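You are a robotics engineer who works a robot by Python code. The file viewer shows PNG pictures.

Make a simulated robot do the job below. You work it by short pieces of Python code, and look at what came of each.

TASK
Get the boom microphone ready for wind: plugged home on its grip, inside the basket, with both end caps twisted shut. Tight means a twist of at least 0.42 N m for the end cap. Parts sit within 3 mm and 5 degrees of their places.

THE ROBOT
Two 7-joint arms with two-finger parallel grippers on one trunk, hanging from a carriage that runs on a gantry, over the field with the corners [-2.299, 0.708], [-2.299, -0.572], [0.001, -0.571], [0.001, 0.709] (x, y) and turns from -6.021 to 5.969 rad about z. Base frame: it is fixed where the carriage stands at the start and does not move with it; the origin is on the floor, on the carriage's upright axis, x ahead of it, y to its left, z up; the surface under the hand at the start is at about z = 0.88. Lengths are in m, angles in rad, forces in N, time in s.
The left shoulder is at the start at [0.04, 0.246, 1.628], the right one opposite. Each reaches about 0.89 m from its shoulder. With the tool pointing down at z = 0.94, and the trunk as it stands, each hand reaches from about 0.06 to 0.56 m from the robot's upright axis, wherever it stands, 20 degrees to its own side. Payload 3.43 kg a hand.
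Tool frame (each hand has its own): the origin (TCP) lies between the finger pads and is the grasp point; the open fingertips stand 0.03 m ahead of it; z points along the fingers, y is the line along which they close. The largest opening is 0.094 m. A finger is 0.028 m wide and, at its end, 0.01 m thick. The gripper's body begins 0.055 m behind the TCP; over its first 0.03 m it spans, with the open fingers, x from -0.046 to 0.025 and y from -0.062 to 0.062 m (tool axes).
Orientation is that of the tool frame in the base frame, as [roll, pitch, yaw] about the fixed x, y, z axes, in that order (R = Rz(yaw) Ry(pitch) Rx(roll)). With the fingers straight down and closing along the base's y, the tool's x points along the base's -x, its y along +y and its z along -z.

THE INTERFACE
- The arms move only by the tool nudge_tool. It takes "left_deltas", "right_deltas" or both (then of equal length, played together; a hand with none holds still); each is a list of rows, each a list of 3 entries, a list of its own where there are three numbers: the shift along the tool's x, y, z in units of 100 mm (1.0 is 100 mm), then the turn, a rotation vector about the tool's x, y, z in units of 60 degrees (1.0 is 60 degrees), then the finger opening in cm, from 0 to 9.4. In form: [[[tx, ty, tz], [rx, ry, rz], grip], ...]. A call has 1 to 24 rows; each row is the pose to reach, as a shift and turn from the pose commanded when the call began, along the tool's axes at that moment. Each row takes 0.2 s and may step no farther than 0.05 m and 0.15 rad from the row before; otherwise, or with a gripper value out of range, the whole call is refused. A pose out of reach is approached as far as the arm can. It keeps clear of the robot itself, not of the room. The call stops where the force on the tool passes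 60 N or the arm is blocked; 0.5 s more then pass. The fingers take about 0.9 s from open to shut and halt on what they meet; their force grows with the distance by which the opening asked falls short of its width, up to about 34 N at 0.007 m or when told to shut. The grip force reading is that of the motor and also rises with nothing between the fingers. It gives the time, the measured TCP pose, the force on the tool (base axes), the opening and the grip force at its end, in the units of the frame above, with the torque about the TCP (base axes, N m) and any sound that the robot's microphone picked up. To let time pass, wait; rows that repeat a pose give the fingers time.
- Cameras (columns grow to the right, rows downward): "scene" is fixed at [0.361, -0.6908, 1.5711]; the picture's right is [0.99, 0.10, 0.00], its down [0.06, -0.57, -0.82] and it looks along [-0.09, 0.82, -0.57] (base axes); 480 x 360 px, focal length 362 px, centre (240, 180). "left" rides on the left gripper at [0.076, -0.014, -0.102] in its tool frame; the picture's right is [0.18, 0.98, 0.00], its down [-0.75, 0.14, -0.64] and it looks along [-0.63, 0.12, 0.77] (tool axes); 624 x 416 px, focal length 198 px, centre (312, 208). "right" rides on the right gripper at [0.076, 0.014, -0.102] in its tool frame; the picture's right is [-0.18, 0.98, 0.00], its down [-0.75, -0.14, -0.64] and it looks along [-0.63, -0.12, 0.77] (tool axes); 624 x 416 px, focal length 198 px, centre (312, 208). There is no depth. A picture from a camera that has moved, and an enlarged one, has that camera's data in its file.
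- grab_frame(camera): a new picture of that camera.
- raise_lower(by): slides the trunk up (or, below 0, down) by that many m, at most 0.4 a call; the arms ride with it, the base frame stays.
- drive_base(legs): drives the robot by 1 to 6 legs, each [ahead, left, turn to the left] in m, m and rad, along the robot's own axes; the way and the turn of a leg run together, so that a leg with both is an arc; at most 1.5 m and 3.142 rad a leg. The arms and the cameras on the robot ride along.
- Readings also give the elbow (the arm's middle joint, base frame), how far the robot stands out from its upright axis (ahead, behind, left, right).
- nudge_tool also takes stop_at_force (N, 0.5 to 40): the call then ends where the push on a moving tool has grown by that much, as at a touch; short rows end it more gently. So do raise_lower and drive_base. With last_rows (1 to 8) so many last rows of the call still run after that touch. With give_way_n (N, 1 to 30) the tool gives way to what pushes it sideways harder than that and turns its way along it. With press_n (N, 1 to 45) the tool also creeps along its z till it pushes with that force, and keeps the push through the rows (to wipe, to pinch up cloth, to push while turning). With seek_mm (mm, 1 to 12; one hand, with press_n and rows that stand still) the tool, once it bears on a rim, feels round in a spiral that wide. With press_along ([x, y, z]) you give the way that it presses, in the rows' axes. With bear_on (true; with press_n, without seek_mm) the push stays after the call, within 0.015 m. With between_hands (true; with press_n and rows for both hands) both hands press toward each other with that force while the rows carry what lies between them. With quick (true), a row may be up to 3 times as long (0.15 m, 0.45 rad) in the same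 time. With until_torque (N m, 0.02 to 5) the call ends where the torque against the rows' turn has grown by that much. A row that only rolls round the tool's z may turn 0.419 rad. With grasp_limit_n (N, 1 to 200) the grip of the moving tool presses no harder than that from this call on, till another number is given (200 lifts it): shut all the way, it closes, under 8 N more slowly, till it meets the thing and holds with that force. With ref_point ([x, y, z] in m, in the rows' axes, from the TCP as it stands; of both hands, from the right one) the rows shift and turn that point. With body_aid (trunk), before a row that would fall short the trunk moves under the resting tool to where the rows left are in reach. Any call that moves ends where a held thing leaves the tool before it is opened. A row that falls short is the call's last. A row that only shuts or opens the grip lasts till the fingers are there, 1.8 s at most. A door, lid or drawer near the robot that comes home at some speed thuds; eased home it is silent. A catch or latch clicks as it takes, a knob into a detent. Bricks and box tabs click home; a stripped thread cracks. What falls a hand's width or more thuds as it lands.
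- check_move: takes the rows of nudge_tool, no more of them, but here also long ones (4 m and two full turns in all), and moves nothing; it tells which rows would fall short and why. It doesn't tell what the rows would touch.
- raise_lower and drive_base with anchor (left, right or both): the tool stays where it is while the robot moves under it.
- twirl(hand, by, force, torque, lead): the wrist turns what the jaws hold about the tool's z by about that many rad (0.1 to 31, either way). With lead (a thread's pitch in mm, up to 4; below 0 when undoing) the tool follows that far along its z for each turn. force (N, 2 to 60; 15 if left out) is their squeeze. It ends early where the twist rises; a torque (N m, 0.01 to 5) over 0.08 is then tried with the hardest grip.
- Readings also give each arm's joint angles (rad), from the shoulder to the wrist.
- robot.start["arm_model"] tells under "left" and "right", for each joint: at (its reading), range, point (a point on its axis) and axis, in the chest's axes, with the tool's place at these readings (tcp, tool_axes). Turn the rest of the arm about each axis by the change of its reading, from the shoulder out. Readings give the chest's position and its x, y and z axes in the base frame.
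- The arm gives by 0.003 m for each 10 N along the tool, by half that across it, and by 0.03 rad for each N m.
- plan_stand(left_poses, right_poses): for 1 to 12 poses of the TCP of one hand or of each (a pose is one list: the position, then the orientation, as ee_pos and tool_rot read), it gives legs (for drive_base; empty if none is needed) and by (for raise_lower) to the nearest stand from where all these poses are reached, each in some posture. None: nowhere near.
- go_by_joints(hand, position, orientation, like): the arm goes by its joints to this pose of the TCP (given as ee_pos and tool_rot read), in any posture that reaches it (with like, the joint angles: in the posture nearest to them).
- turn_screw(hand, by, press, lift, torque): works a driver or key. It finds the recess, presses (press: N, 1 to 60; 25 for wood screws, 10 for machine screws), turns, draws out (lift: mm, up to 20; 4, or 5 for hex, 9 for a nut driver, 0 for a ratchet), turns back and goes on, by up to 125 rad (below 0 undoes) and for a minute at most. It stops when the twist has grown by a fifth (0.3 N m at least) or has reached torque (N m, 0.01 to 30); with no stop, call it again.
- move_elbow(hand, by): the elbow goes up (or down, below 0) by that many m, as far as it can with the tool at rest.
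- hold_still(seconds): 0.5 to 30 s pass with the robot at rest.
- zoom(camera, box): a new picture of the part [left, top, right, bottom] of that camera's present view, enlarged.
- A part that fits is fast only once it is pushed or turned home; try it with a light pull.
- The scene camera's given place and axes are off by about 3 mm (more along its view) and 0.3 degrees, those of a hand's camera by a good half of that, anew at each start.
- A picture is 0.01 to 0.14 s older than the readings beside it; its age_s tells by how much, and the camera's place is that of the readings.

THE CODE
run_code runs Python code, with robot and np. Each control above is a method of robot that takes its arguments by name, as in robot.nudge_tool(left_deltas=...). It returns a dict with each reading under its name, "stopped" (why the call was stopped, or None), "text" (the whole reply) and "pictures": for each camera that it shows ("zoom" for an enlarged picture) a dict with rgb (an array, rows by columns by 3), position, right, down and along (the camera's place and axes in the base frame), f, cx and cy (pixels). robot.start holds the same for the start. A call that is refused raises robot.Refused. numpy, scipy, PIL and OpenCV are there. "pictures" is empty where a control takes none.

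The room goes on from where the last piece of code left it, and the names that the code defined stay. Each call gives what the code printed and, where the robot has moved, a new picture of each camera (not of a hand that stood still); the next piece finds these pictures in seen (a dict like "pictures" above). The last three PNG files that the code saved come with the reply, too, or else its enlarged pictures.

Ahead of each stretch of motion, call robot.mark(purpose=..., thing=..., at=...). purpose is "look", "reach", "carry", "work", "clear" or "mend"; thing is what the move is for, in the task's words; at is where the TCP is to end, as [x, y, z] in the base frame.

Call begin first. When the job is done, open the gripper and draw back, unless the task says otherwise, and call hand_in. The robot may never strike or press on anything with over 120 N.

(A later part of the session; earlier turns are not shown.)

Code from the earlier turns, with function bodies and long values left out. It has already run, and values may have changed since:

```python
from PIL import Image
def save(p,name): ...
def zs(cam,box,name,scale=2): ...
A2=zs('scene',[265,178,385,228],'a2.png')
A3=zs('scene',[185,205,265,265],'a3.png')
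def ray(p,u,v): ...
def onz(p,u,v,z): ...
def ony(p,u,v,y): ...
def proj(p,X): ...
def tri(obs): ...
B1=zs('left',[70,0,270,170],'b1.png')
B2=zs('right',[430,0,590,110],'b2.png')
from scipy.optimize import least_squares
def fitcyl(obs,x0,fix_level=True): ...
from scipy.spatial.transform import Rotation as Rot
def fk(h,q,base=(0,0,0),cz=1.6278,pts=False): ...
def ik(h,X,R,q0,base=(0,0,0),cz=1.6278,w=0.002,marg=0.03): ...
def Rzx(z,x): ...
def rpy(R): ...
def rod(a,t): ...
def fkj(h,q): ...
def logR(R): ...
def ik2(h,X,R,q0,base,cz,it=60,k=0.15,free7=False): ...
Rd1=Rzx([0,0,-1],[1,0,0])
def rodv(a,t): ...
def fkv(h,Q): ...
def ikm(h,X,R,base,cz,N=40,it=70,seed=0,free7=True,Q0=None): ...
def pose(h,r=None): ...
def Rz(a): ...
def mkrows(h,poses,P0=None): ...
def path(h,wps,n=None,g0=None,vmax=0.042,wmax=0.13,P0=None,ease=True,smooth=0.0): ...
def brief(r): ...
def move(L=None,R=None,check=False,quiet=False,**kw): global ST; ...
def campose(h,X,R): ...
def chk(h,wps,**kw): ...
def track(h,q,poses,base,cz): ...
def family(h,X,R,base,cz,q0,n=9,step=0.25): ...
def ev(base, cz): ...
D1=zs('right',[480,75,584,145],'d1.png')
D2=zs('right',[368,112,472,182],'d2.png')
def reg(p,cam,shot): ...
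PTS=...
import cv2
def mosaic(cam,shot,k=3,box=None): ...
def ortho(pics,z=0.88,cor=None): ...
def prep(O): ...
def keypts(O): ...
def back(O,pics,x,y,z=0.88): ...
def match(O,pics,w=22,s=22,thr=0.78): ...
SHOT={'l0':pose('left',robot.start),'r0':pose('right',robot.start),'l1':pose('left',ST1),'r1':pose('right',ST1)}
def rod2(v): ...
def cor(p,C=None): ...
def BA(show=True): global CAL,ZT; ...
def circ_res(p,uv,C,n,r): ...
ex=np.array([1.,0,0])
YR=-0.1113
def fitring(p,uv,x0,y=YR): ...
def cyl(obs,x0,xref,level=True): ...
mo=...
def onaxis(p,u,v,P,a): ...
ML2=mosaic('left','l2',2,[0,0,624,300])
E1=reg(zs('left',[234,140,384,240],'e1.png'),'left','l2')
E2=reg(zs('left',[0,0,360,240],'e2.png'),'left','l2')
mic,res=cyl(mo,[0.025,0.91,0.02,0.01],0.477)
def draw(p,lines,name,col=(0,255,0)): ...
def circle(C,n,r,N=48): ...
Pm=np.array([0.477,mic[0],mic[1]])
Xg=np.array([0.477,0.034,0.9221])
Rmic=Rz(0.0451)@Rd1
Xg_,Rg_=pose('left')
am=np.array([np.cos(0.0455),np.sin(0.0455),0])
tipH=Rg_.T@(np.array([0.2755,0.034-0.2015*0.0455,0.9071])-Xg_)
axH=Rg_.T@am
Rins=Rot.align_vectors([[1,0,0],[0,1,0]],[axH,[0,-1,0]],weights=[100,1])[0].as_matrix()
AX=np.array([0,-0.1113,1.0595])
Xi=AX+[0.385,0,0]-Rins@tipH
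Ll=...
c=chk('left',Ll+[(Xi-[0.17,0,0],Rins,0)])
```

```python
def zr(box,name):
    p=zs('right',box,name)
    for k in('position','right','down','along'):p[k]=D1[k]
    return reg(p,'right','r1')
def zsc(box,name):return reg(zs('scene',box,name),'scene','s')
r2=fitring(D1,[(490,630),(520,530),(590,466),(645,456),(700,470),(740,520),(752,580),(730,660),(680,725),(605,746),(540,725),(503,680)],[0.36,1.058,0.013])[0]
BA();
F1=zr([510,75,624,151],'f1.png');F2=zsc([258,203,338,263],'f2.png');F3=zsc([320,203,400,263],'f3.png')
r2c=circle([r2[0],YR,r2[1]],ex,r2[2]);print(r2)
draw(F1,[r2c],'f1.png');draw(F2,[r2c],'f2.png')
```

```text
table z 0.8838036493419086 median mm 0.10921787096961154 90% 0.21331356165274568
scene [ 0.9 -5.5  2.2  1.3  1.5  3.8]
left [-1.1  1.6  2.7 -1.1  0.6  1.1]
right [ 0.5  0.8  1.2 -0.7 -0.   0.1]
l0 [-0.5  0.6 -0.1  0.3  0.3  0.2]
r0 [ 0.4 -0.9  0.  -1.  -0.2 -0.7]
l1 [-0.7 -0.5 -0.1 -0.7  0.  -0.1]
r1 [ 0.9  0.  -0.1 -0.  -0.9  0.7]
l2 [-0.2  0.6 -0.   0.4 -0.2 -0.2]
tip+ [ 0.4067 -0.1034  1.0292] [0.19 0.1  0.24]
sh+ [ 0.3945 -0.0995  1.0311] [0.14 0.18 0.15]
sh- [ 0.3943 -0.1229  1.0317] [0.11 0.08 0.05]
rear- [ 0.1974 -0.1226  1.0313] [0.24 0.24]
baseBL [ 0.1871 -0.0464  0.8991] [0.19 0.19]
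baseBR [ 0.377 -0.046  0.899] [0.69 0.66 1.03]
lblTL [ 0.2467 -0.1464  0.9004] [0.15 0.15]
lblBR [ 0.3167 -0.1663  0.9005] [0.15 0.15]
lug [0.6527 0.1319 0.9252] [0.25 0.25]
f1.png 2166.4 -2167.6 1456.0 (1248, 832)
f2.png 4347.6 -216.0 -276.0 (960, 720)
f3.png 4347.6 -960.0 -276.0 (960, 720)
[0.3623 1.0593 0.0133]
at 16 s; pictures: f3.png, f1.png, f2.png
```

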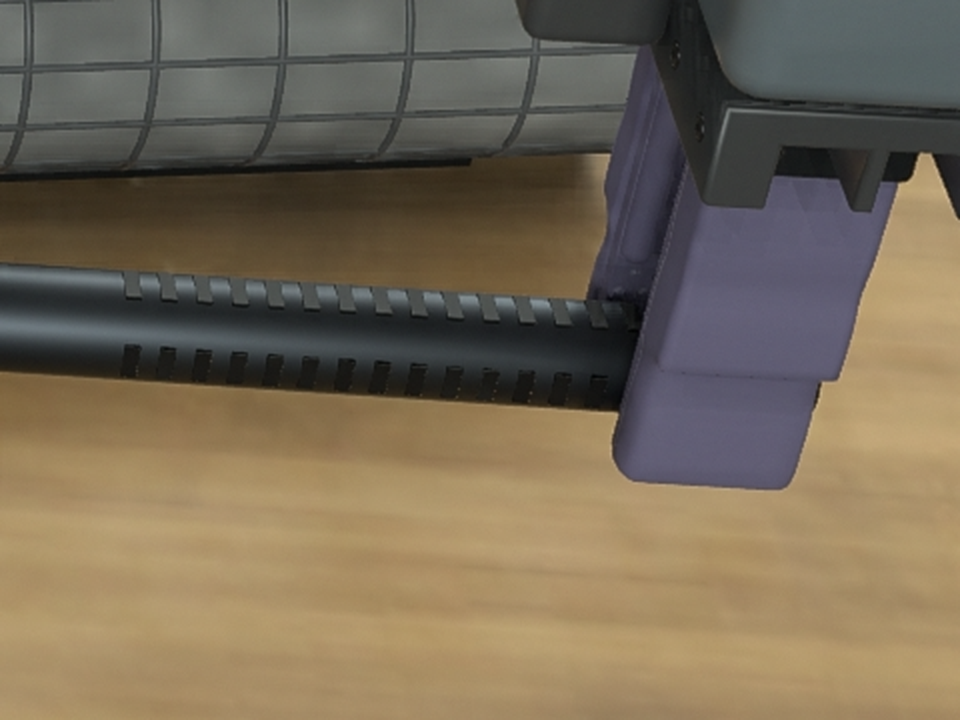

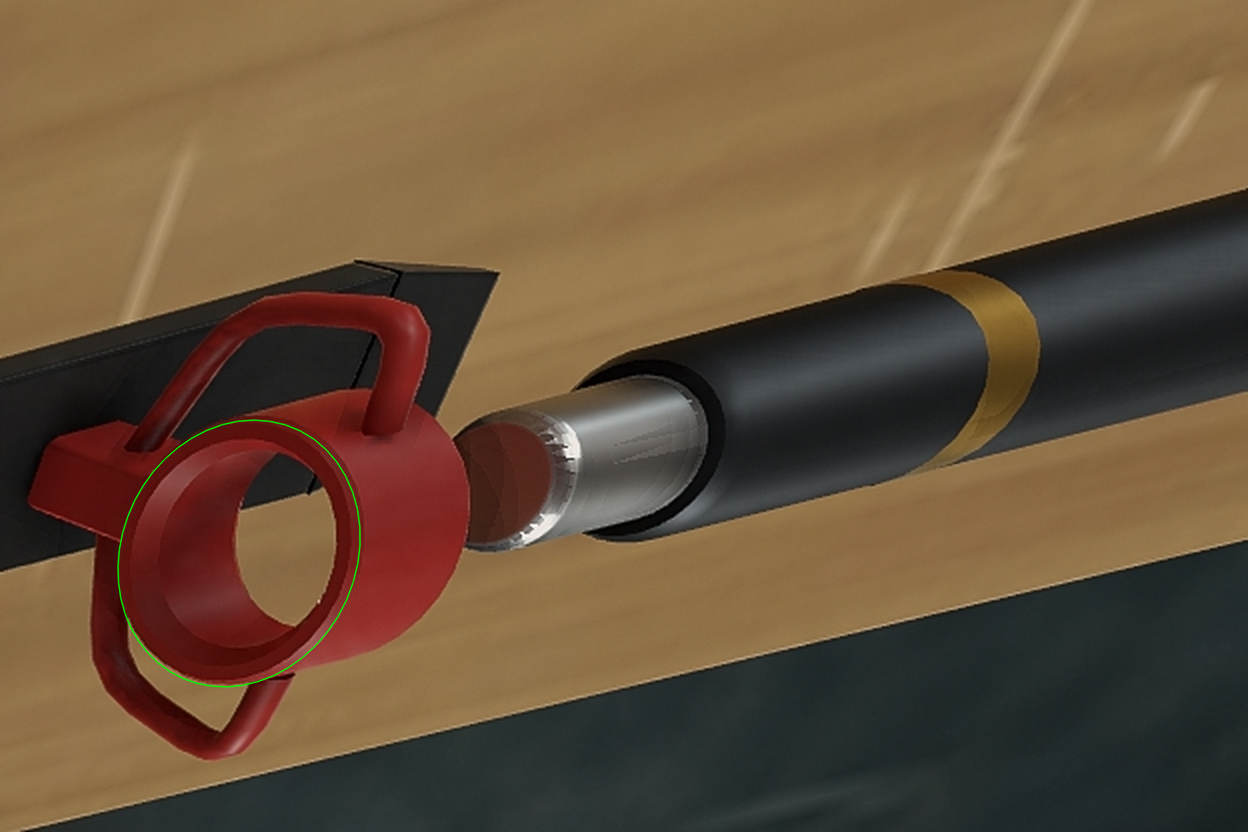

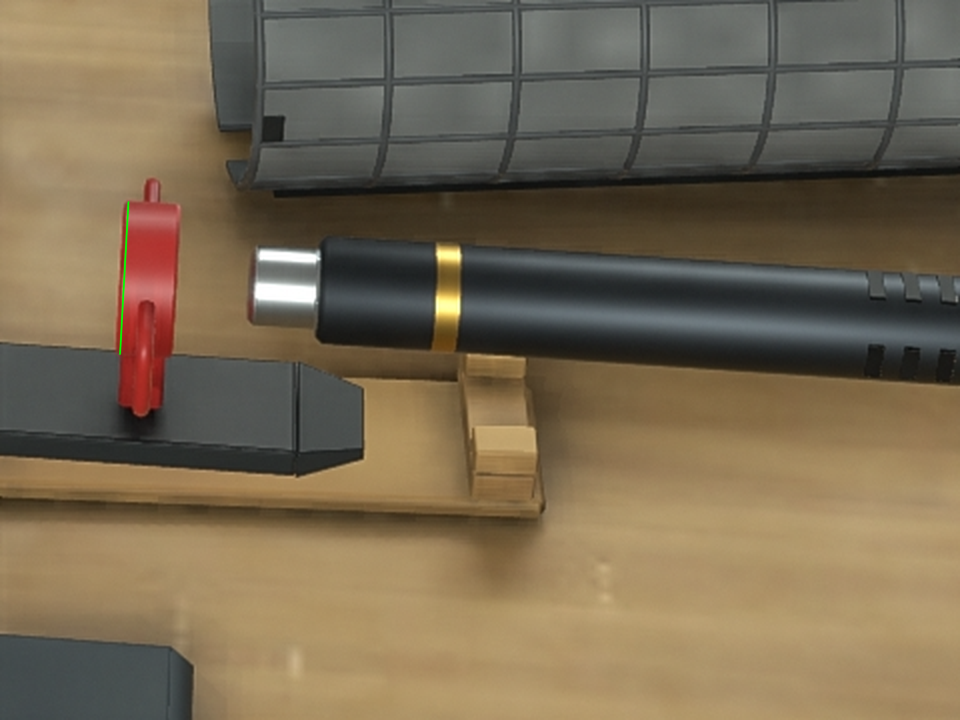

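```python
def edge(p,u,v0,rng=9):
    g=p['rgb'].astype(float);c=cv2.GaussianBlur(g,(0,0),1.0)[int(v0)-rng:int(v0)+rng+1,int(u)-4:int(u)+5].mean(1)
    d=np.linalg.norm(np.diff(c,axis=0),axis=1);i=int(np.argmax(d));lo=max(i-2,0);w=d[lo:i+3]
    return (p,u+0.5,int(v0)-rng+1+(w*np.arange(lo,lo+len(w))).sum()/w.sum())
o=[edge(F1,*a) for a in[(680,336),(820,298),(1050,241),(1230,194),(680,533),(820,498),(1050,441),(1230,396)]]
o+=[edge(F2,*a) for a in[(380,240),(600,253),(840,268),(380,347),(600,361),(840,375)]]
o+=[edge(F3,*a) for a in[(60,268),(60,374),(365,287),(395,396),(580,299),(580,408)]]
print([(round(a[1]),round(a[2],1)) for a in o])
m,res=cyl(o,[-0.111,1.059,0,0.0095,0],0.39,level=False);print(m,res)
# rail direction from its edges in the same cameras
print('rail',[(k,tri([(cor(p),u,v) for p,u,v in PTS[k]])[0]) for k in('sh-','rear-','sh+')])
print('r1',fitring(D2,[(917,400),(930,330),(960,285),(990,278),(1035,305),(1066,390),(1060,470),(1030,525),(1000,537),(950,510),(925,455)],[0.275,1.058,0.013]))
for nm,ob in(('ring2',[(D1,620,462),(D1,700,436),(D1,720,721),(F2,150,203),(F2,168,357)]),('ring1',[(D2,1020,268),(D2,1060,526),(A3,545,148),(A3,513,296)])):
    def rs(q):
        r=[]
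        for p,u,v in ob:
            o_,d=ray(cor(p),u,v);n=np.cross(d,ex);n/=np.linalg.norm(n);r.append(abs((np.array([0,q[0],q[1]])-o_)@n)-q[2])
        return r
    s=least_squares(rs,[-0.111,1.059,0.0135]);print(nm,s.x,s.fun*1000)
```

```text
[(680, np.float64(338.0)), (820, np.float64(301.2)), (1050, np.float64(240.8)), (1230, np.float64(193.2)), (680, np.float64(532.9)), (820, np.float64(497.9)), (1050, np.float64(440.2)), (1230, np.float64(395.7)), (380, np.float64(240.0)), (600, np.float64(257.2)), (840, np.float64(274.0)), (380, np.float64(347.6)), (600, np.float64(361.8)), (840, np.float64(377.7)), (60, np.float64(269.2)), (60, np.float64(375.6)), (366, np.float64(288.9)), (396, np.float64(397.7)), (580, np.float64(299.8)), (580, np.float64(409.8))]
[-0.1108  1.0589  0.0027  0.0093 -0.0008] [ 0.2  0.2  0.2  0.2  0.2  0.2  0.2  0.2  0.2 -0.3 -0.6 -0.1 -0.2 -0.1
 -0.2 -0.1 -0.2 -0.1  0.3 -0.1]
rail [('sh-', array([ 0.3943, -0.1228,  1.0316])), ('rear-', array([ 0.1974, -0.1225,  1.0312])), ('sh+', array([ 0.3945, -0.0995,  1.0311]))]
r1 (array([0.2771, 1.0597, 0.0134]), np.float64(0.5377513807436445))
ring2 [-0.1113  1.0595  0.0132] [-0.2468  0.197  -0.0507  0.0523  0.0481]
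ring1 [-0.1114  1.0597  0.0131] [-0.0108 -0.011   0.0114  0.0104]
at 16 s; pictures: none, as the robot has not moved
```

```python
X,R=pose('left');Rn=Rz(-0.003)@R;Xn=X+[0,-0.0011,0.0007]
Ll=[(Xn+[-0.004,0,0],Rn,0)]+[(Xn+[-d,0,0],Rn,0) for d in np.linspace(0.012,0.155,14)]
robot.mark(purpose='carry',thing='microphone',at=(Xn+[-0.155,0,0]).tolist())
r=move(L=Ll,stop_at_force=7)
G1=zsc([185,205,265,265],'g1.png');G2=zr([368,112,472,182],'g2.png')
```

```text
left [0.4318, -0.1119, 1.0764] [3.139, -0.003, 0.0] F [-0.7, 0.4, -2.8] T [0.01, -0.1, -0.04] gap 0.0179 33.9 q [-0.122, -0.168, 0.85, 1.796, -0.777, -1.593, -1.658]
right [0.1195, -0.0422, 1.1892] [3.137, 0.001, 1.47] F [0.2, 0.8, -0.1] T [0.0, 0.0, 0.0] gap 0.055 0.0 q [0.023, -0.068, -1.122, 1.831, -0.024, -1.895, 1.248]
t 23.1 stopped None chest [-0.0035, 0.1695, 1.6283] {"left joints allow a turn about the tool's z of": [1.92, -6.283]}

g1.png 4347.6 660.0 -300.0 (960, 720)
g2.png 2352.2 -659.6 1141.0 (1248, 832)
at 23 s; pictures: scene, left, g1.png, g2.png
```

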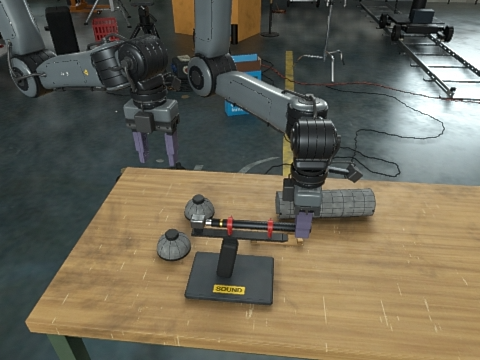

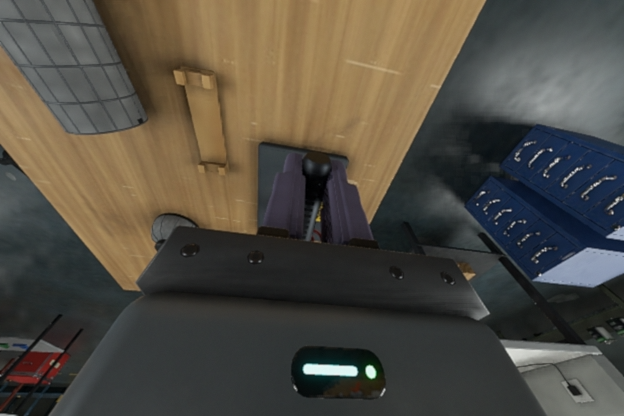

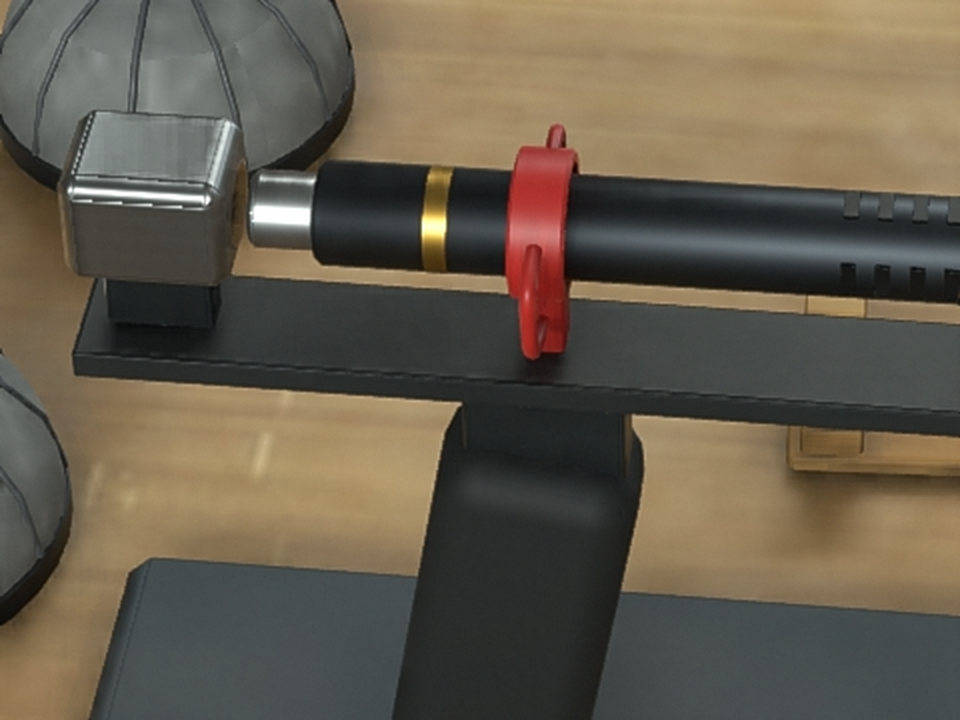

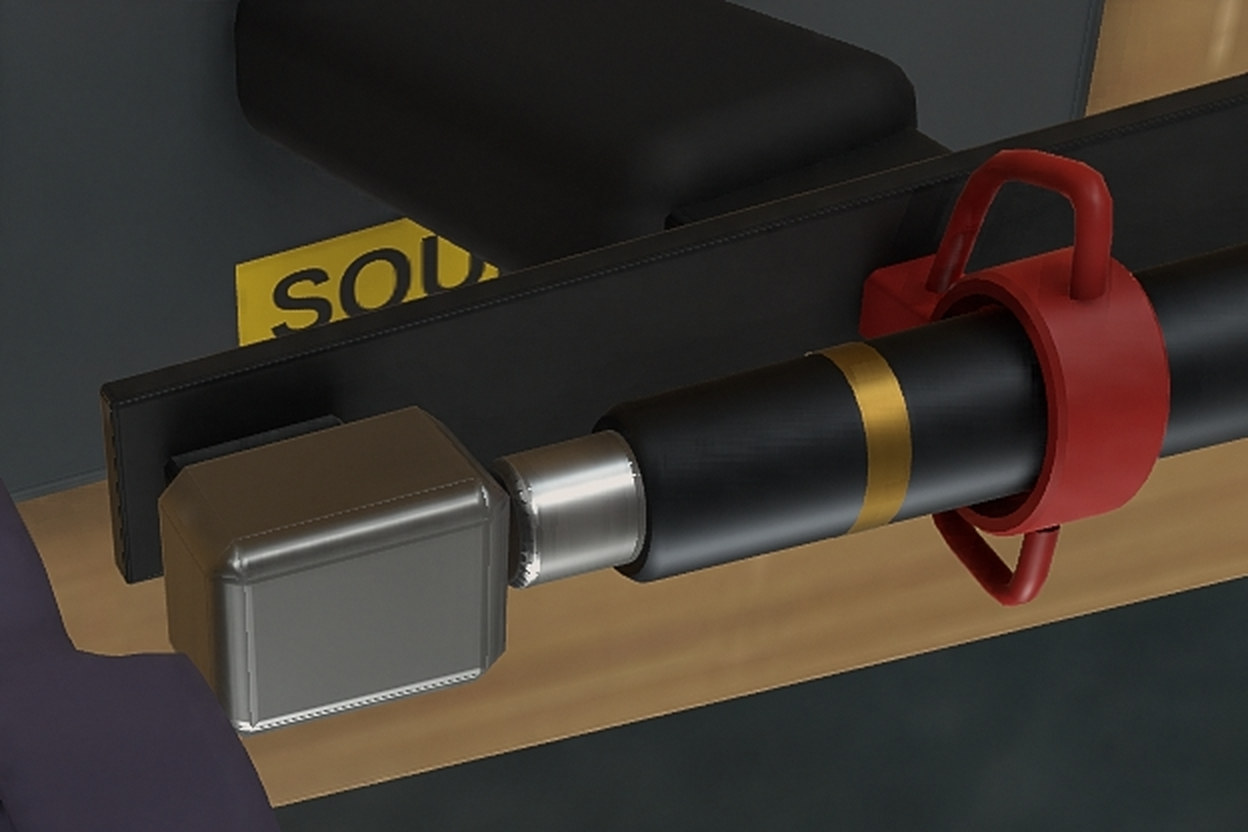

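```python
X,R=pose('left')
Ll=[(X+[-d,0,-0.0003],R,0) for d in np.arange(0.002,0.0181,0.002)]
robot.mark(purpose='work',thing='microphone',at=(X+[-0.015,0,0]).tolist())
r=move(L=Ll,stop_at_force=16);print(r['text'][:300])
G1=zsc([185,205,265,265],'g1.png');G2=zr([368,112,472,182],'g2.png')
```

```text
left [0.4173, -0.1116, 1.0752] [3.14, 0.001, 0.001] F [6.2, -0.3, -4.6] T [0.07, 0.02, -0.13] gap 0.0179 34.0 q [-0.148, -0.18, 0.81, 1.817, -0.771, -1.59, -1.625]
right [0.1209, -0.0411, 1.1904] [3.135, 0.002, 1.468] F [0.2, 0.5, 0.3] T [-0.03, -0.03, 0.02] gap 0.055 0.0 q [0.023, -0.068, -1.122, 1.831, -0.024, -1.897, 1.248]
t 25.2 stopped None chest [-0.0035, 0.17, 1.6271] {"left joints allow a turn about the tool's z of": [1.92, -6.283], 'heard': 'snap'}
heard: snap
t: 25.2
left_ee_pos: [0.4173, -0.1116, 1.0752]
left_tool_rot: [3.14, 0.001, 0.001]
left_ft_force: [6.2, -0.3, -4.6]
left_torque: [0.07, 0.02, -0.13]
left_finger_gap: 0.0179
left_finger_force: 34.0
left_joint angles: [-0.148, -0.18, 0.81, 1.817, -0.771, -1.59, -1.625]
left_elbow: [0.2038, 0.1572, 1.2
g1.png 4347.6 660.0 -300.0 (960, 720)
g2.png 2352.2 -659.6 1141.0 (1248, 832)
at 25 s; pictures: scene, left, g1.png, g2.png
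```

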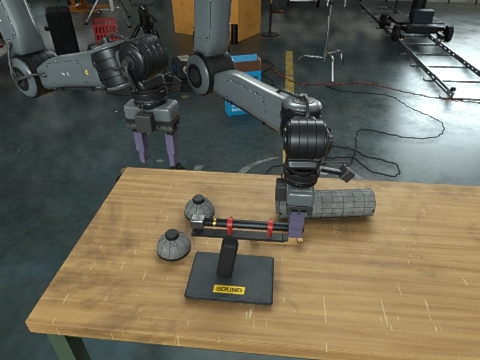

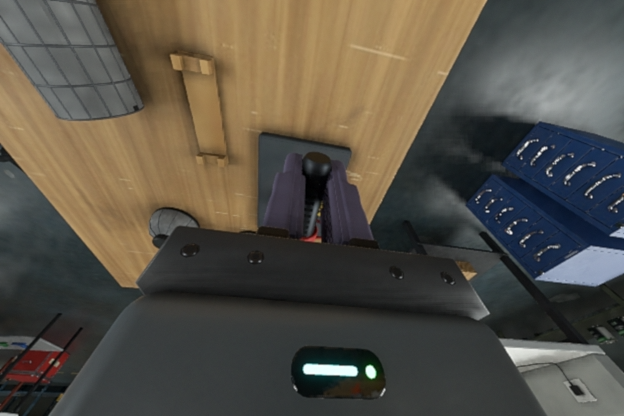

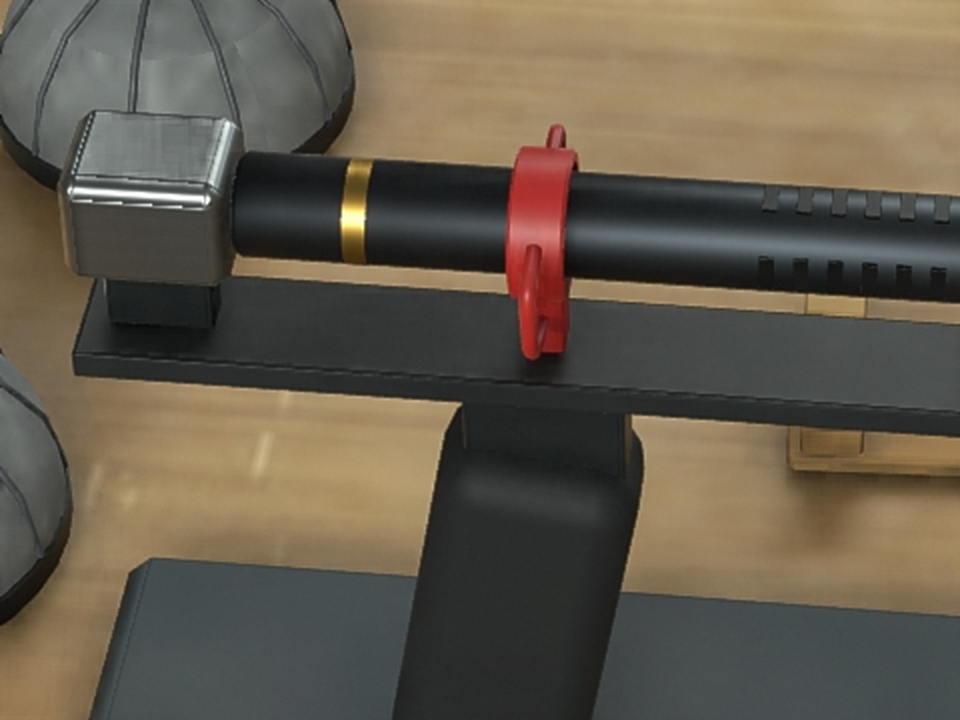

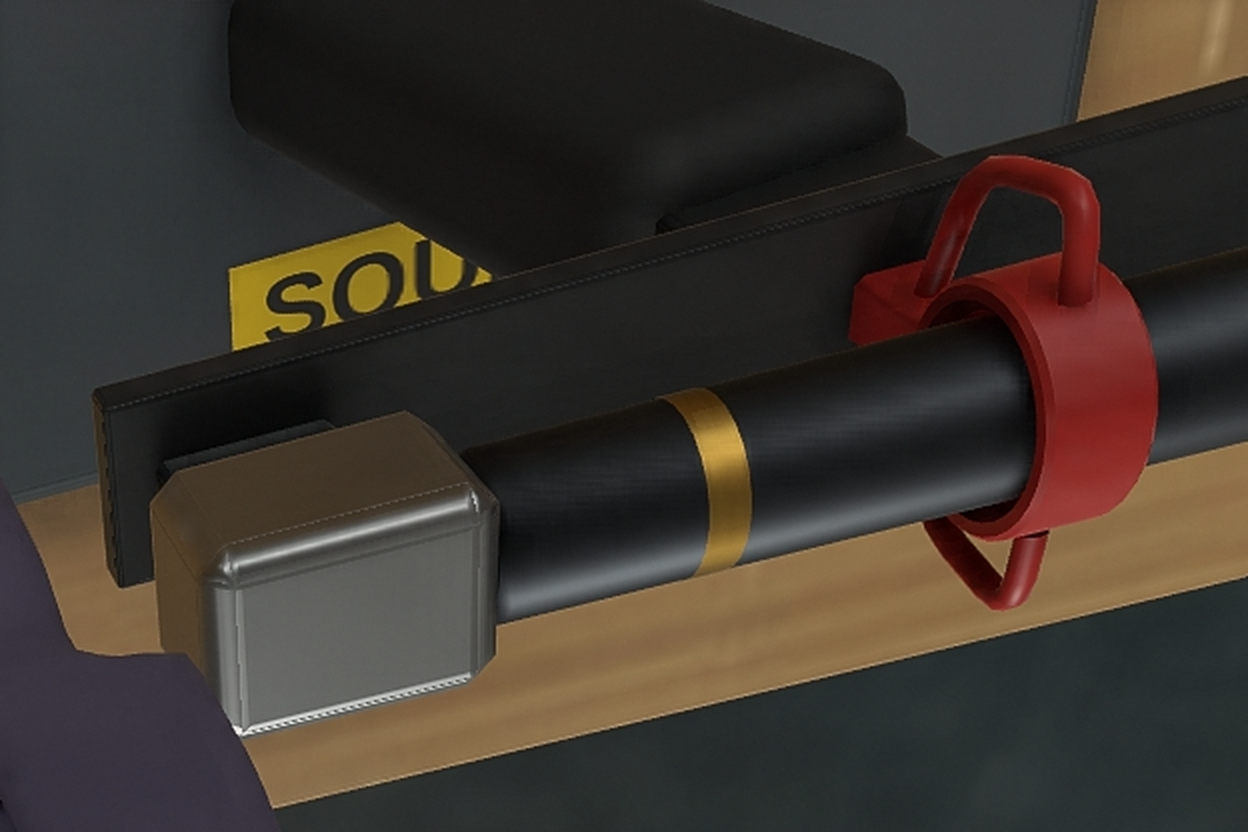

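```python
SHOT['l3']=pose('left');ML3=mosaic('left','l3',3,[0,0,500,270]);match(ortho(ML3),ML3,s=34);BA(show=False)
H1=reg(zs('left',[0,0,200,133],'h1.png'),'left','l3')
H2=zsc([250,180,330,240],'h2.png')
im=Image.fromarray(F2['rgb'][:260,150:500]).resize((1050,780),Image.LANCZOS);im=Image.fromarray(((np.array(im)/255.)**0.6*255).astype(np.uint8));im.save('h2.png')
im=Image.fromarray(((G2['rgb']/255.)**0.45*255).astype(np.uint8));im.save('h3.png')
```

```text
matches 20 [1.8829 6.6639]
table z 0.8840670875385251 median mm 0.10570100365549462 90% 0.20862961270999095
scene [ 1.  -5.8  3.   1.3  1.6  3.8]
left [-1.   1.6  2.5 -1.3  0.5  1.4]
right [ 0.7  0.6  1.1 -0.7 -0.   0.2]
l0 [-0.4  0.5 -0.1  0.2  0.3  0.4]
r0 [ 0.5 -0.8  0.  -1.  -0.3 -0.7]
l1 [-0.9 -0.1 -0.2 -0.4 -0.   0.1]
r1 [ 0.9  0.2 -0.1  0.1 -0.9  0.6]
l2 [-0.3  0.9 -0.1  0.6 -0.1 -0.1]
l3 [ 0.2 -0.8  0.3 -0.5  0.5 -0.3]
h1.png 1234.8 1946.8 1298.0 (1248, 832)
h2.png 4347.6 -120.0 0.0 (960, 720)
at 25 s; pictures: h1.png, h2.png, h3.png
```

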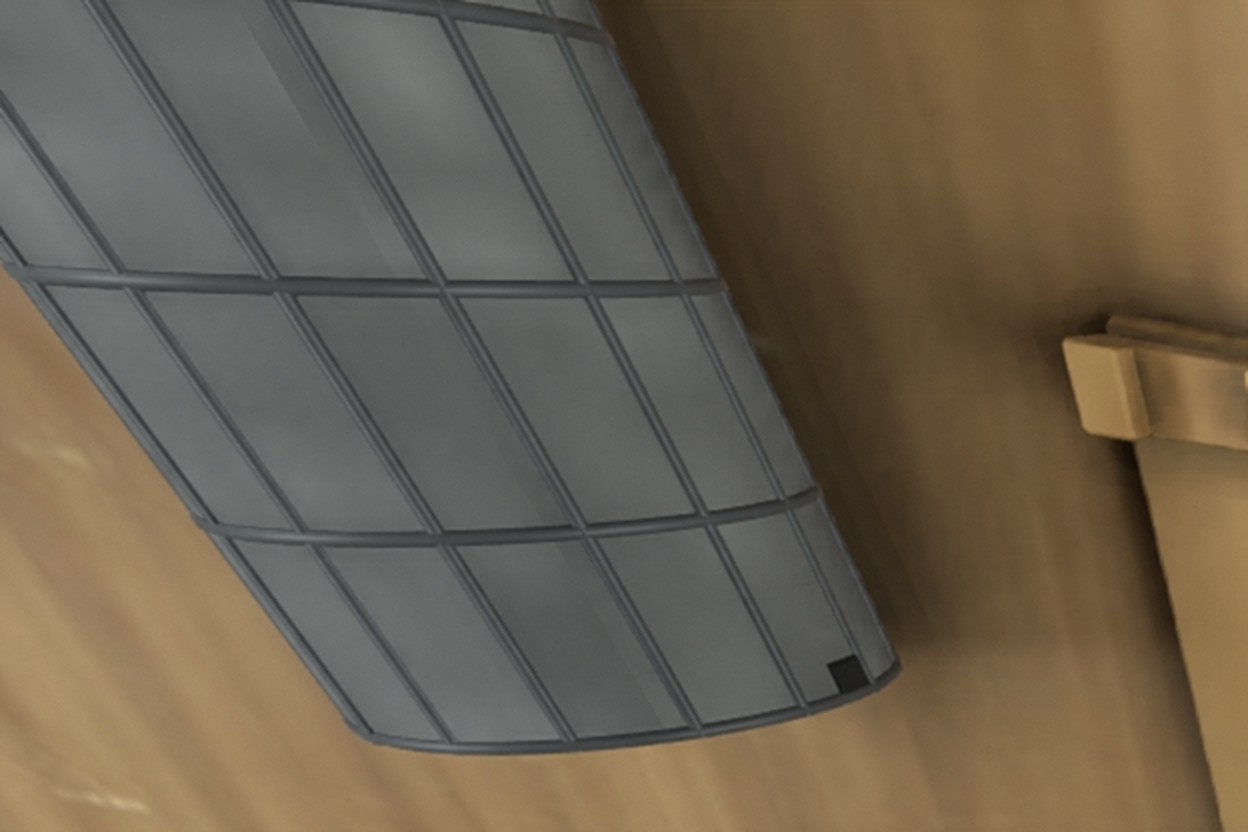

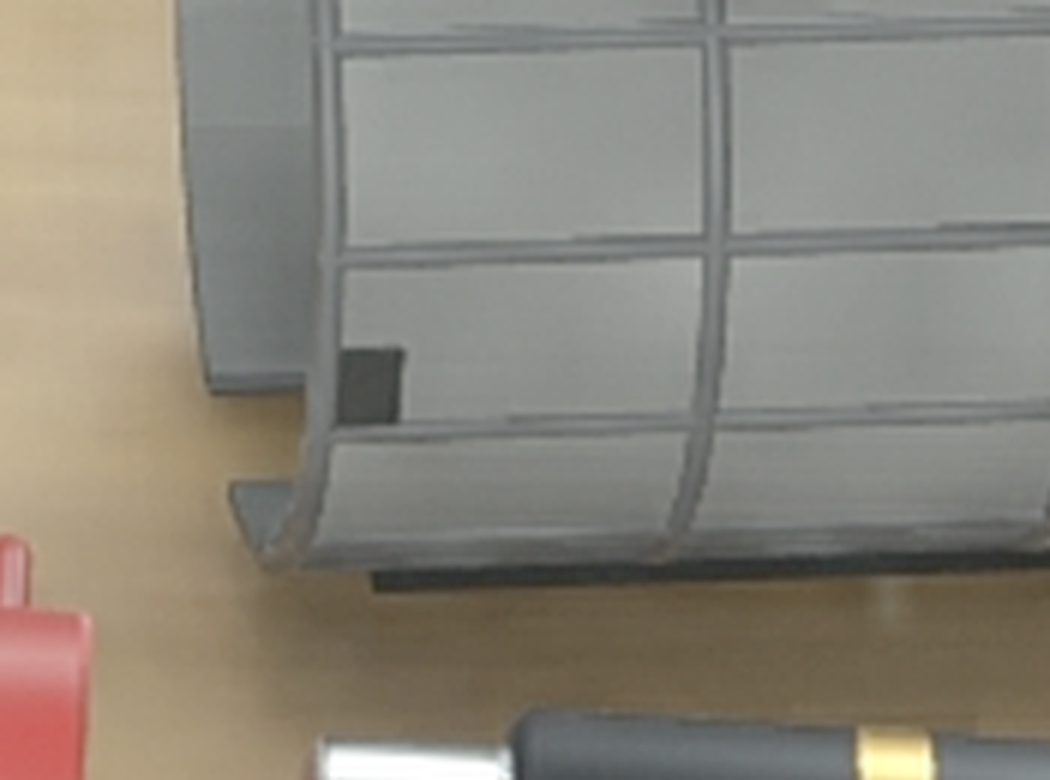

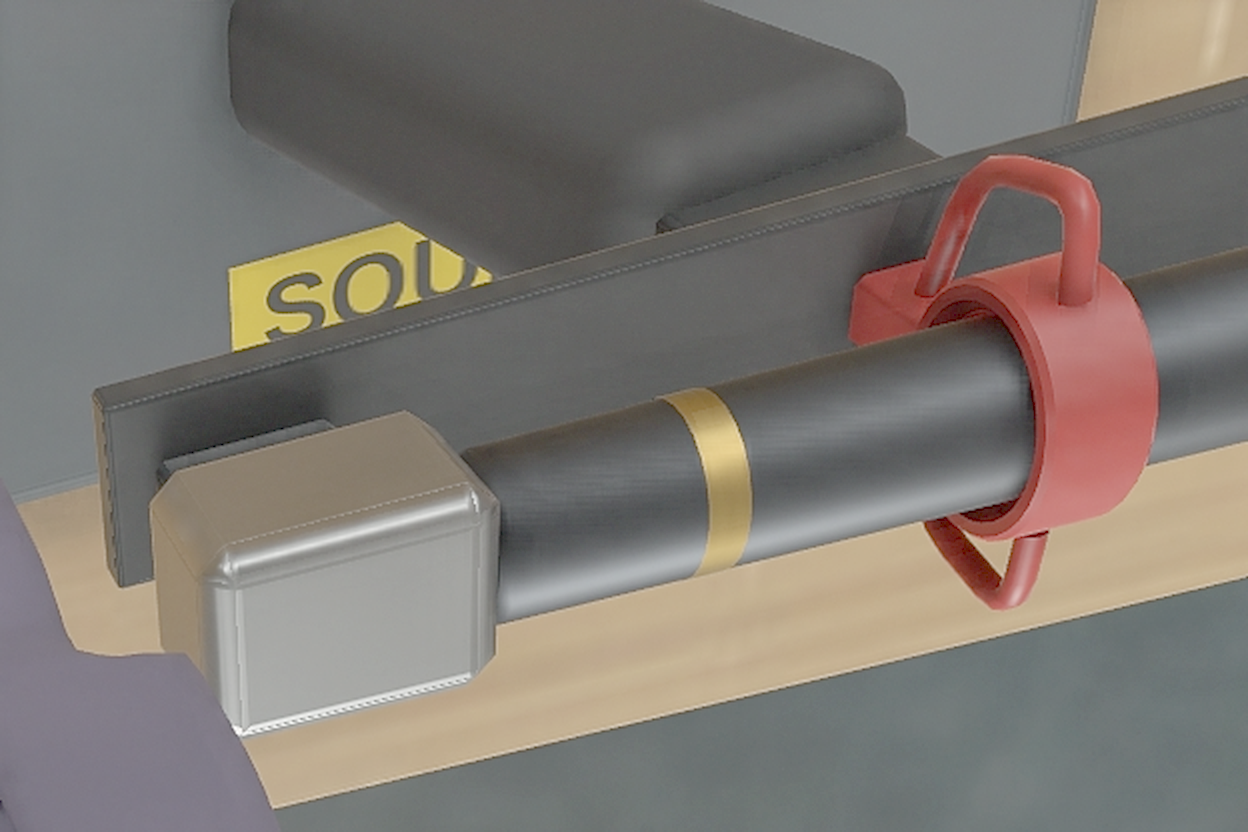

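```python
bo=[(A2,140,266),(A2,790,247),(A2,150,485),(A2,820,461),(B1,540,0),(B1,785,745),(B1,869,0),(B1,994,690),(B2,384,0),(B2,312,580),(B2,903,0),(B2,760,495),(H1,100,390),(H1,290,640),(H1,665,165),(H1,860,585),(E2,180,180),(E2,510,712),(E2,722,205),(E2,805,620)]
bas,res=cyl(bo,[0.157,0.923,0.15,0.04],0.55);print('basket',bas,res)
Pb=np.array([0.55,bas[0],bas[1]]);ab=np.array([np.cos(bas[2]),np.sin(bas[2]),0]);nb=np.array([-ab[1],ab[0],0])
def fitend(obs,s0):
    s=least_squares(lambda q:sum([circ_res(p,uv,Pb+ab*q[0]+nb*q[2]+[0,0,q[3]],ab,q[1]) for p,uv in obs],[])+[q[2]*0.3,q[3]*0.3],[s0,0.04,0,0]);return s.x,(s.fun*1000).round(1)
def oncyl(p,u,v,P,a,r,far=False):
    o,d=ray(cor(p),u,v);w=o-P;w_=w-a*(w@a);d_=d-a*(d@a);A=d_@d_;B=w_@d_;C=w_@w_-r*r
    t=(-B+(1 if far else -1)*np.sqrt(max(B*B-A*C,0)))/A;return o+d*t
def loc(X):w=X-Pb;return np.array([w@ab,w@nb,w[2],np.degrees(np.arctan2(w@nb,w[2]))])
print('rear end',[loc(oncyl(p,u,v,Pb,ab,0.04)) for p,u,v in[(H1,450,753),(H1,575,751),(H1,700,735),(H1,810,712),(F2,254,20),(F2,255,90)]])
print('front end',[loc(oncyl(p,u,v,Pb,ab,0.04)) for p,u,v in[(B2,378,620),(B2,456,615),(B2,553,600),(B2,650,571),(A2,884,345)]])
print('ribs',[loc(oncyl(p,u,v,Pb,ab,0.04))[[0,3]] for p,u,v in[(H1,125,280),(H1,275,286),(H1,443,289),(H1,587,290),(H1,684,288)]])
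print('ribs',[loc(oncyl(p,u,v,Pb,ab,0.04))[[0,3]] for p,u,v in[(E2,284,314),(E2,377,329),(E2,498,332),(E2,615,327),(E2,697,316)]])
print('mark',loc(oncyl(H1,848,675,Pb,ab,0.04)),loc(oncyl(F2,273,128,Pb,ab,0.04)),loc(oncyl(B2,338,597,Pb,ab,0.04)))
def onplane(p,u,v,C,n):
    a,d=ray(cor(p),u,v);return a+d*((C-a)@n)/(d@n)
print('slot',[loc(oncyl(F2,u,v,Pb,ab,0.0375,far=True)) for u,v in[(220,125),(226.7,161.3)]],[loc(oncyl(F2,u,v,Pb,ab,0.0395,far=True)) for u,v in[(220,131)]])
print('foot',loc(onz(cor(F2),275,197,ZT)),loc(onz(cor(F3),470,166,ZT)))
print('rail thick',ony(cor(A3),300,372,-0.1233),ony(cor(A3),300,391,-0.1233))
print('neck',[ony(cor(A3),u,v,y) for y in(-0.117,-0.119) for u,v in[(465,440),(625,470)]], [ony(cor(D2),668,212,y) for y in (-0.1055,-0.1035)])
```

```text
basket [0.1574 0.9238 0.1472 0.039 ] [-0.2 -0.4  0.4 -0.3 -0.6  0.3 -0.3 -0.4  1.3  0.   0.4  0.5  0.2 -0.1
  0.1  0.1  0.9 -0.6 -0.2 -1.1]
rear end [array([-0.1665,  0.0004,  0.04  ,  0.5443]), array([ -0.1666,  -0.0166,   0.0364, -24.4767]), array([ -0.1663,  -0.0298,   0.0267, -48.1763]), array([ -0.1662,  -0.0382,   0.0117, -72.9518]), array([ -0.1672,  -0.0307,   0.0256, -50.1598]), array([ -0.1672,  -0.0384,   0.0112, -73.7312])]
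front end [array([  0.1019,  -0.0375,   0.0138, -69.7703]), array([  0.1018,  -0.0293,   0.0272, -47.0994]), array([  0.1022,  -0.0159,   0.0367, -23.4523]), array([0.1017, 0.0003, 0.04  , 0.433 ]), array([  0.1022,  -0.0297,   0.0267, -48.0426])]
ribs [array([-0.1064, -1.2648]), array([ -0.1064, -24.4416]), array([ -0.1064, -48.2939]), array([ -0.1064, -72.0903]), array([ -0.1063, -96.1881])]
ribs [array([-0.0168, 23.7947]), array([-0.017 , -0.4195]), array([ -0.0169, -24.1872]), array([ -0.0169, -48.2051]), array([ -0.017 , -71.5553])]
mark [ -0.1624  -0.04     0.0012 -88.3516] [ -0.1626  -0.04     0.001  -88.5883] [  0.0978  -0.04     0.0018 -87.3813]
slot [array([ -0.1668,   0.0065,  -0.0369, 170.0244]), array([  -0.1669,   -0.0073,   -0.0368, -168.7842])] [array([ -0.1666,   0.0066,  -0.0389, 170.3697])]
foot [  -0.1564   -0.0175   -0.0398 -156.2571] [   0.0726   -0.0174   -0.0398 -156.3605]
rail thick [ 0.2388 -0.1233  1.0315] [ 0.2386 -0.1233  1.0268]
neck [array([ 0.2672, -0.117 ,  1.0112]), array([ 0.2965, -0.117 ,  1.0065]), array([ 0.2675, -0.119 ,  1.0132]), array([ 0.2968, -0.119 ,  1.0085])] [array([ 0.2676, -0.1055,  1.0077]), array([ 0.2658, -0.1035,  1.0119])]
at 25 s; pictures: none, as the robot has not moved
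```

```python
X,R=pose('left')
Rb=Rz(0.148)@Rd1;Xb=np.array([0.55,0.1574,0.932])
L1=[(X+[0.002,0,0],R,3.2)]
L2=path('left',[([0.47,-0.104,1.098],Rd1,6),([0.555,0.09,1.04],Rz(0.12)@Rd1,9.4),([0.556,0.158,1.0],Rb,9.4),(Xb,Rb,9.4)],g0=3.4,vmax=0.04)
print(len(L2));c=chk('left',L1+L2)
if 'short' not in c['text']:
    robot.mark(purpose='clear',thing='microphone',at=[0.47,-0.104,1.098])
    r=move(L=[(X,R,3.4)],quiet=True)
    robot.mark(purpose='reach',thing='basket',at=Xb.tolist())
    L2=path('left',[([0.47,-0.104,1.098],Rd1,6),([0.555,0.09,1.04],Rz(0.12)@Rd1,9.4),([0.556,0.158,1.0],Rb,9.4),(Xb,Rb,9.4)],g0=3.4,vmax=0.04)
    r=move(L=L2)
```

```text
13
   every row is in reach
left [0.5483, 0.1579, 0.9338] [3.136, -0.002, 0.139] F [0.7, -0.5, -0.6] T [-0.02, -0.03, -0.01] gap 0.0931 0.0 q [-0.302, -0.063, 1.339, 1.276, -0.607, -1.061, -2.217]
right [0.1196, -0.042, 1.1899] [3.135, 0.002, 1.471] F [-0.8, 0.4, -0.4] T [-0.01, -0.01, -0.02] gap 0.055 0.1 q [0.023, -0.068, -1.122, 1.831, -0.024, -1.895, 1.248]
t 30.3 stopped None chest [-0.0044, 0.1694, 1.6287] {"left joints allow a turn about the tool's z of": [2.793, -6.283]}
at 30 s; pictures: scene, left
```

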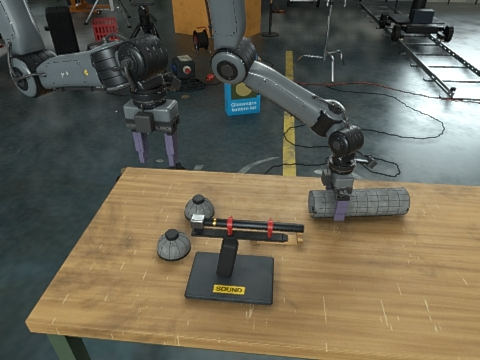

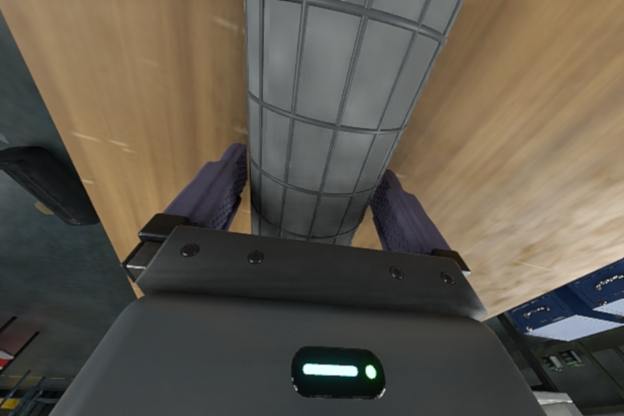

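```python
print(r['text'])
SHOT['l4']=pose('left')
I1=zsc([300,160,420,250],'i1.png')
I2=reg(zs('left',[160,0,520,240],'i2.png'),'left','l4')
I3=zsc([180,190,320,295],'i3.png')
```

```text
t: 30.3
left_ee_pos: [0.5483, 0.1579, 0.9338]
left_tool_rot: [3.136, -0.002, 0.139]
left_ft_force: [0.7, -0.5, -0.6]
left_torque: [-0.02, -0.03, -0.01]
left_finger_gap: 0.0931
left_finger_force: 0.0
left_joint angles: [-0.302, -0.063, 1.339, 1.276, -0.607, -1.061, -2.217]
left_elbow: [0.2516, 0.2268, 1.302]
right_ee_pos: [0.1196, -0.042, 1.1899]
right_tool_rot: [3.135, 0.002, 1.471]
right_ft_force: [-0.8, 0.4, -0.4]
right_torque: [-0.01, -0.01, -0.02]
right_finger_gap: 0.055
right_finger_force: 0.1
right_joint angles: [0.023, -0.068, -1.122, 1.831, -0.024, -1.895, 1.248]
right_elbow: [-0.1987, 0.1087, 1.294]
left joints allow a turn about the tool's z of: [2.793, -6.283]
trunk travel left (down, up): [-0.781, 0.0]
robot x, y, heading: [-0.0047, 0.17, -1.571]
stands out: [0.272, 0.122, 0.653, 0.31]
chest position: [-0.0044, 0.1694, 1.6287]
chest axes: [[0.0011, -1.0, -0.0001], [1.0, 0.0011, 0.0], [0.0, -0.0001, 1.0]]
i1.png 2898.4 -480.0 160.0 (960, 720)
i2.png 686.0 527.0 721.0 (1248, 832)
i3.png 2484.2 411.4 -68.6 (960, 720)
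at 30 s; pictures: i1.png, i2.png, i3.png
```

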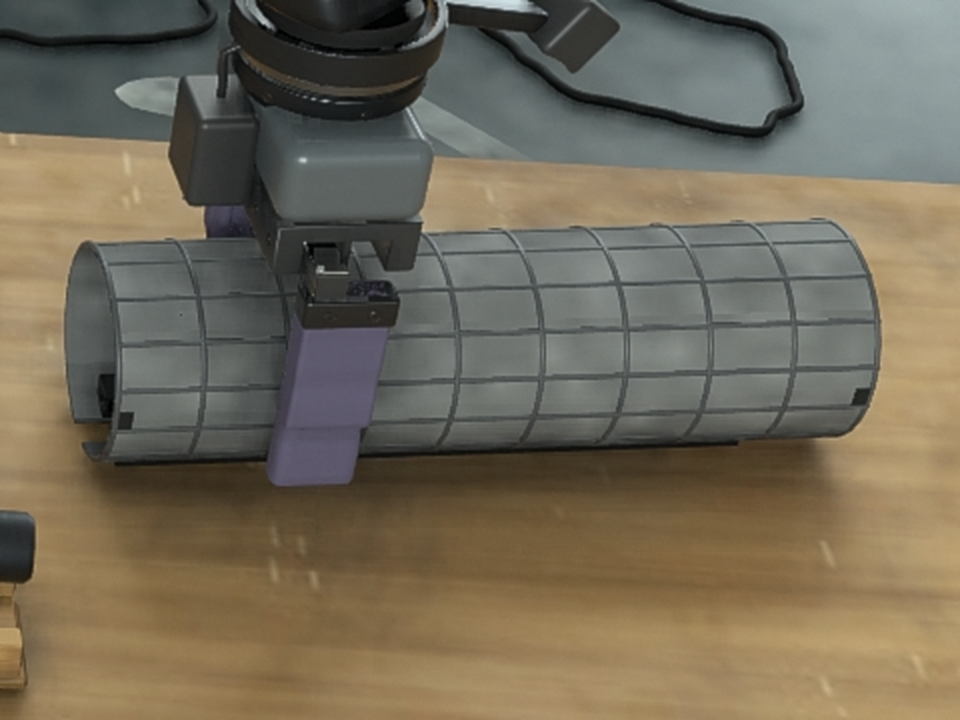

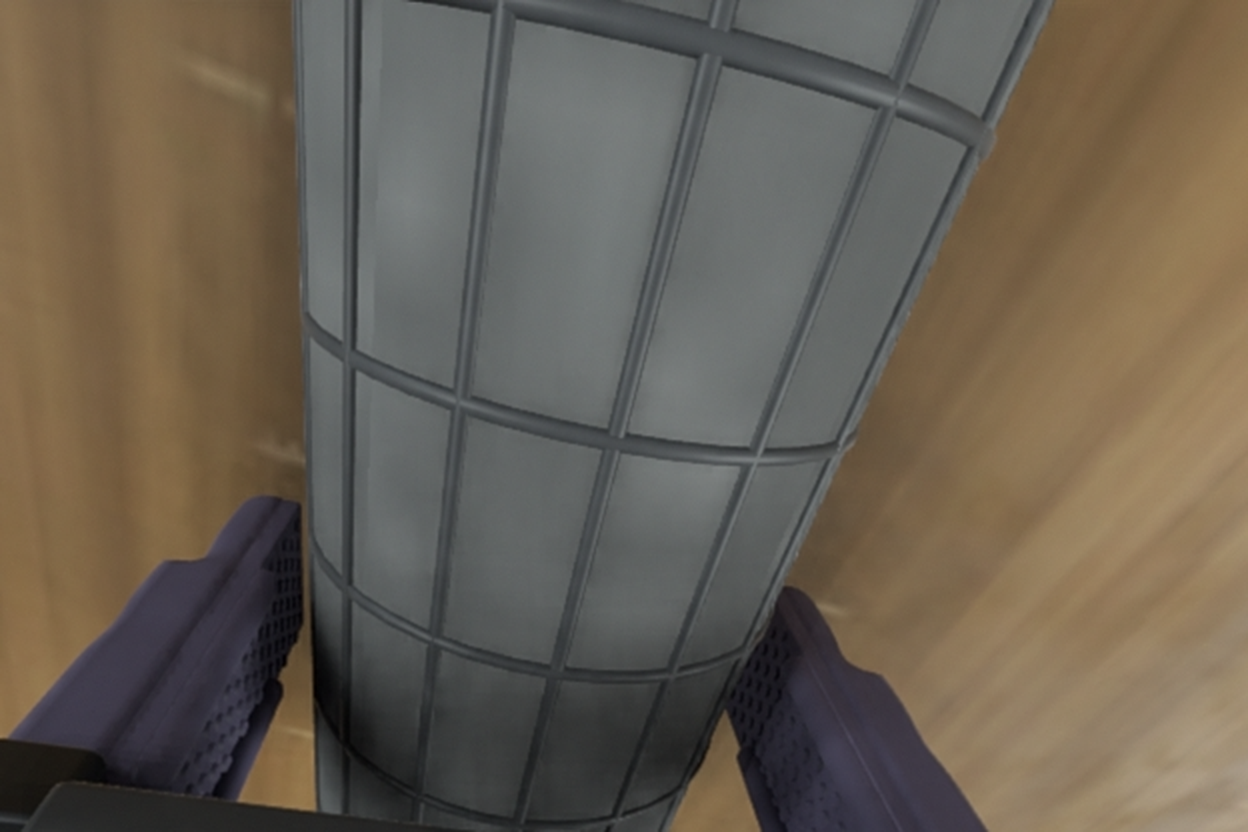

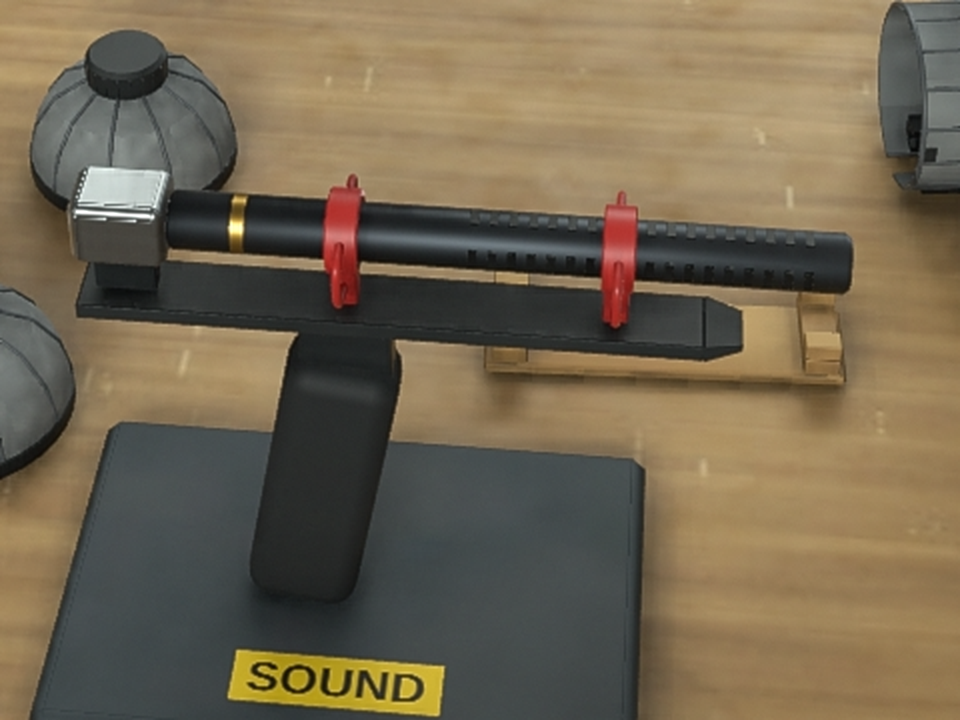

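```python
ML4=mosaic('left','l4',2,[0,0,624,300]);match(ortho(ML4),ML4,s=34);BA(show=False)
bo=[(I1,140,242),(I1,620,226),(I1,790,222),(I1,150,459),(I1,790,436),(I2,297,120),(I2,306,450),(I2,313,650),(I2,1030,50),(I2,930,275),(I2,800,548)]
bas,res=cyl(bo,[0.165,0.923,0.15,0.04],0.61);print('basket',bas,res)
Pb=np.array([0.61,bas[0],bas[1]]);ab=np.array([np.cos(bas[2]),np.sin(bas[2]),0]);nb=np.array([-ab[1],ab[0],0])
print('ends',[loc(oncyl(I1,u,v,Pb,ab,0.04)) for u,v in[(116,300),(118,345),(880,320),(878,365)]])
print('ribs',[loc(oncyl(I2,u,v,Pb,ab,0.04))[[0,3]] for u,v in[(349,355),(461,402),(616,441),(757,457)]])
I4=zsc([300,180,340,225],'i4.png');Image.fromarray(((I4['rgb']/255.)**0.5*255).astype(np.uint8)).save('i4.png')
```

```text
matches 4 [2.3975 2.6432]
table z 0.8828650091232523 median mm 0.10540199145226992 90% 0.21120652025059866
scene [ 0.9 -5.1  0.6  1.4  1.2  3.5]
left [-0.3  1.6  2.7 -1.4  1.   1. ]
right [ 0.1  1.   1.3 -0.8  0.3 -0.1]
l0 [-0.3  0.7  0.1  0.1  0.3  0. ]
r0 [ 0.5 -0.8  0.1 -0.9 -0.4 -0.7]
l1 [-1.1 -0.  -0.1 -0.3  0.1 -0. ]
r1 [ 0.8  0.2 -0.2  0.2 -0.9  0.7]
l2 [ 0.1  1.6 -0.5  1.  -0.4 -0.2]
l3 [ 0.4 -0.6  0.2 -0.3  0.2 -0.5]
l4 [-0.4 -1.1  0.1 -0.8  0.1  0.8]
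basket [0.1669 0.9227 0.1495 0.0393] [-0.6 -0.1 -0.6 -0.  -0.5  0.4  0.5  0.2  0.1  0.5  0.2]
ends [array([ -0.1279,  -0.017 ,   0.0362, -25.1217]), array([ -0.1289,  -0.0299,   0.0265, -48.4298]), array([  0.1404,  -0.0298,   0.0266, -48.2311]), array([  0.1399,  -0.0379,   0.0129, -71.1324])]
ribs [array([-0.009 , 47.0752]), array([-0.0091, 23.7094]), array([-0.0092, -0.1864]), array([ -0.0092, -24.282 ])]
i4.png 5796.6 -800.0 0.0 (960, 720)
at 30 s; pictures: i4.png
```

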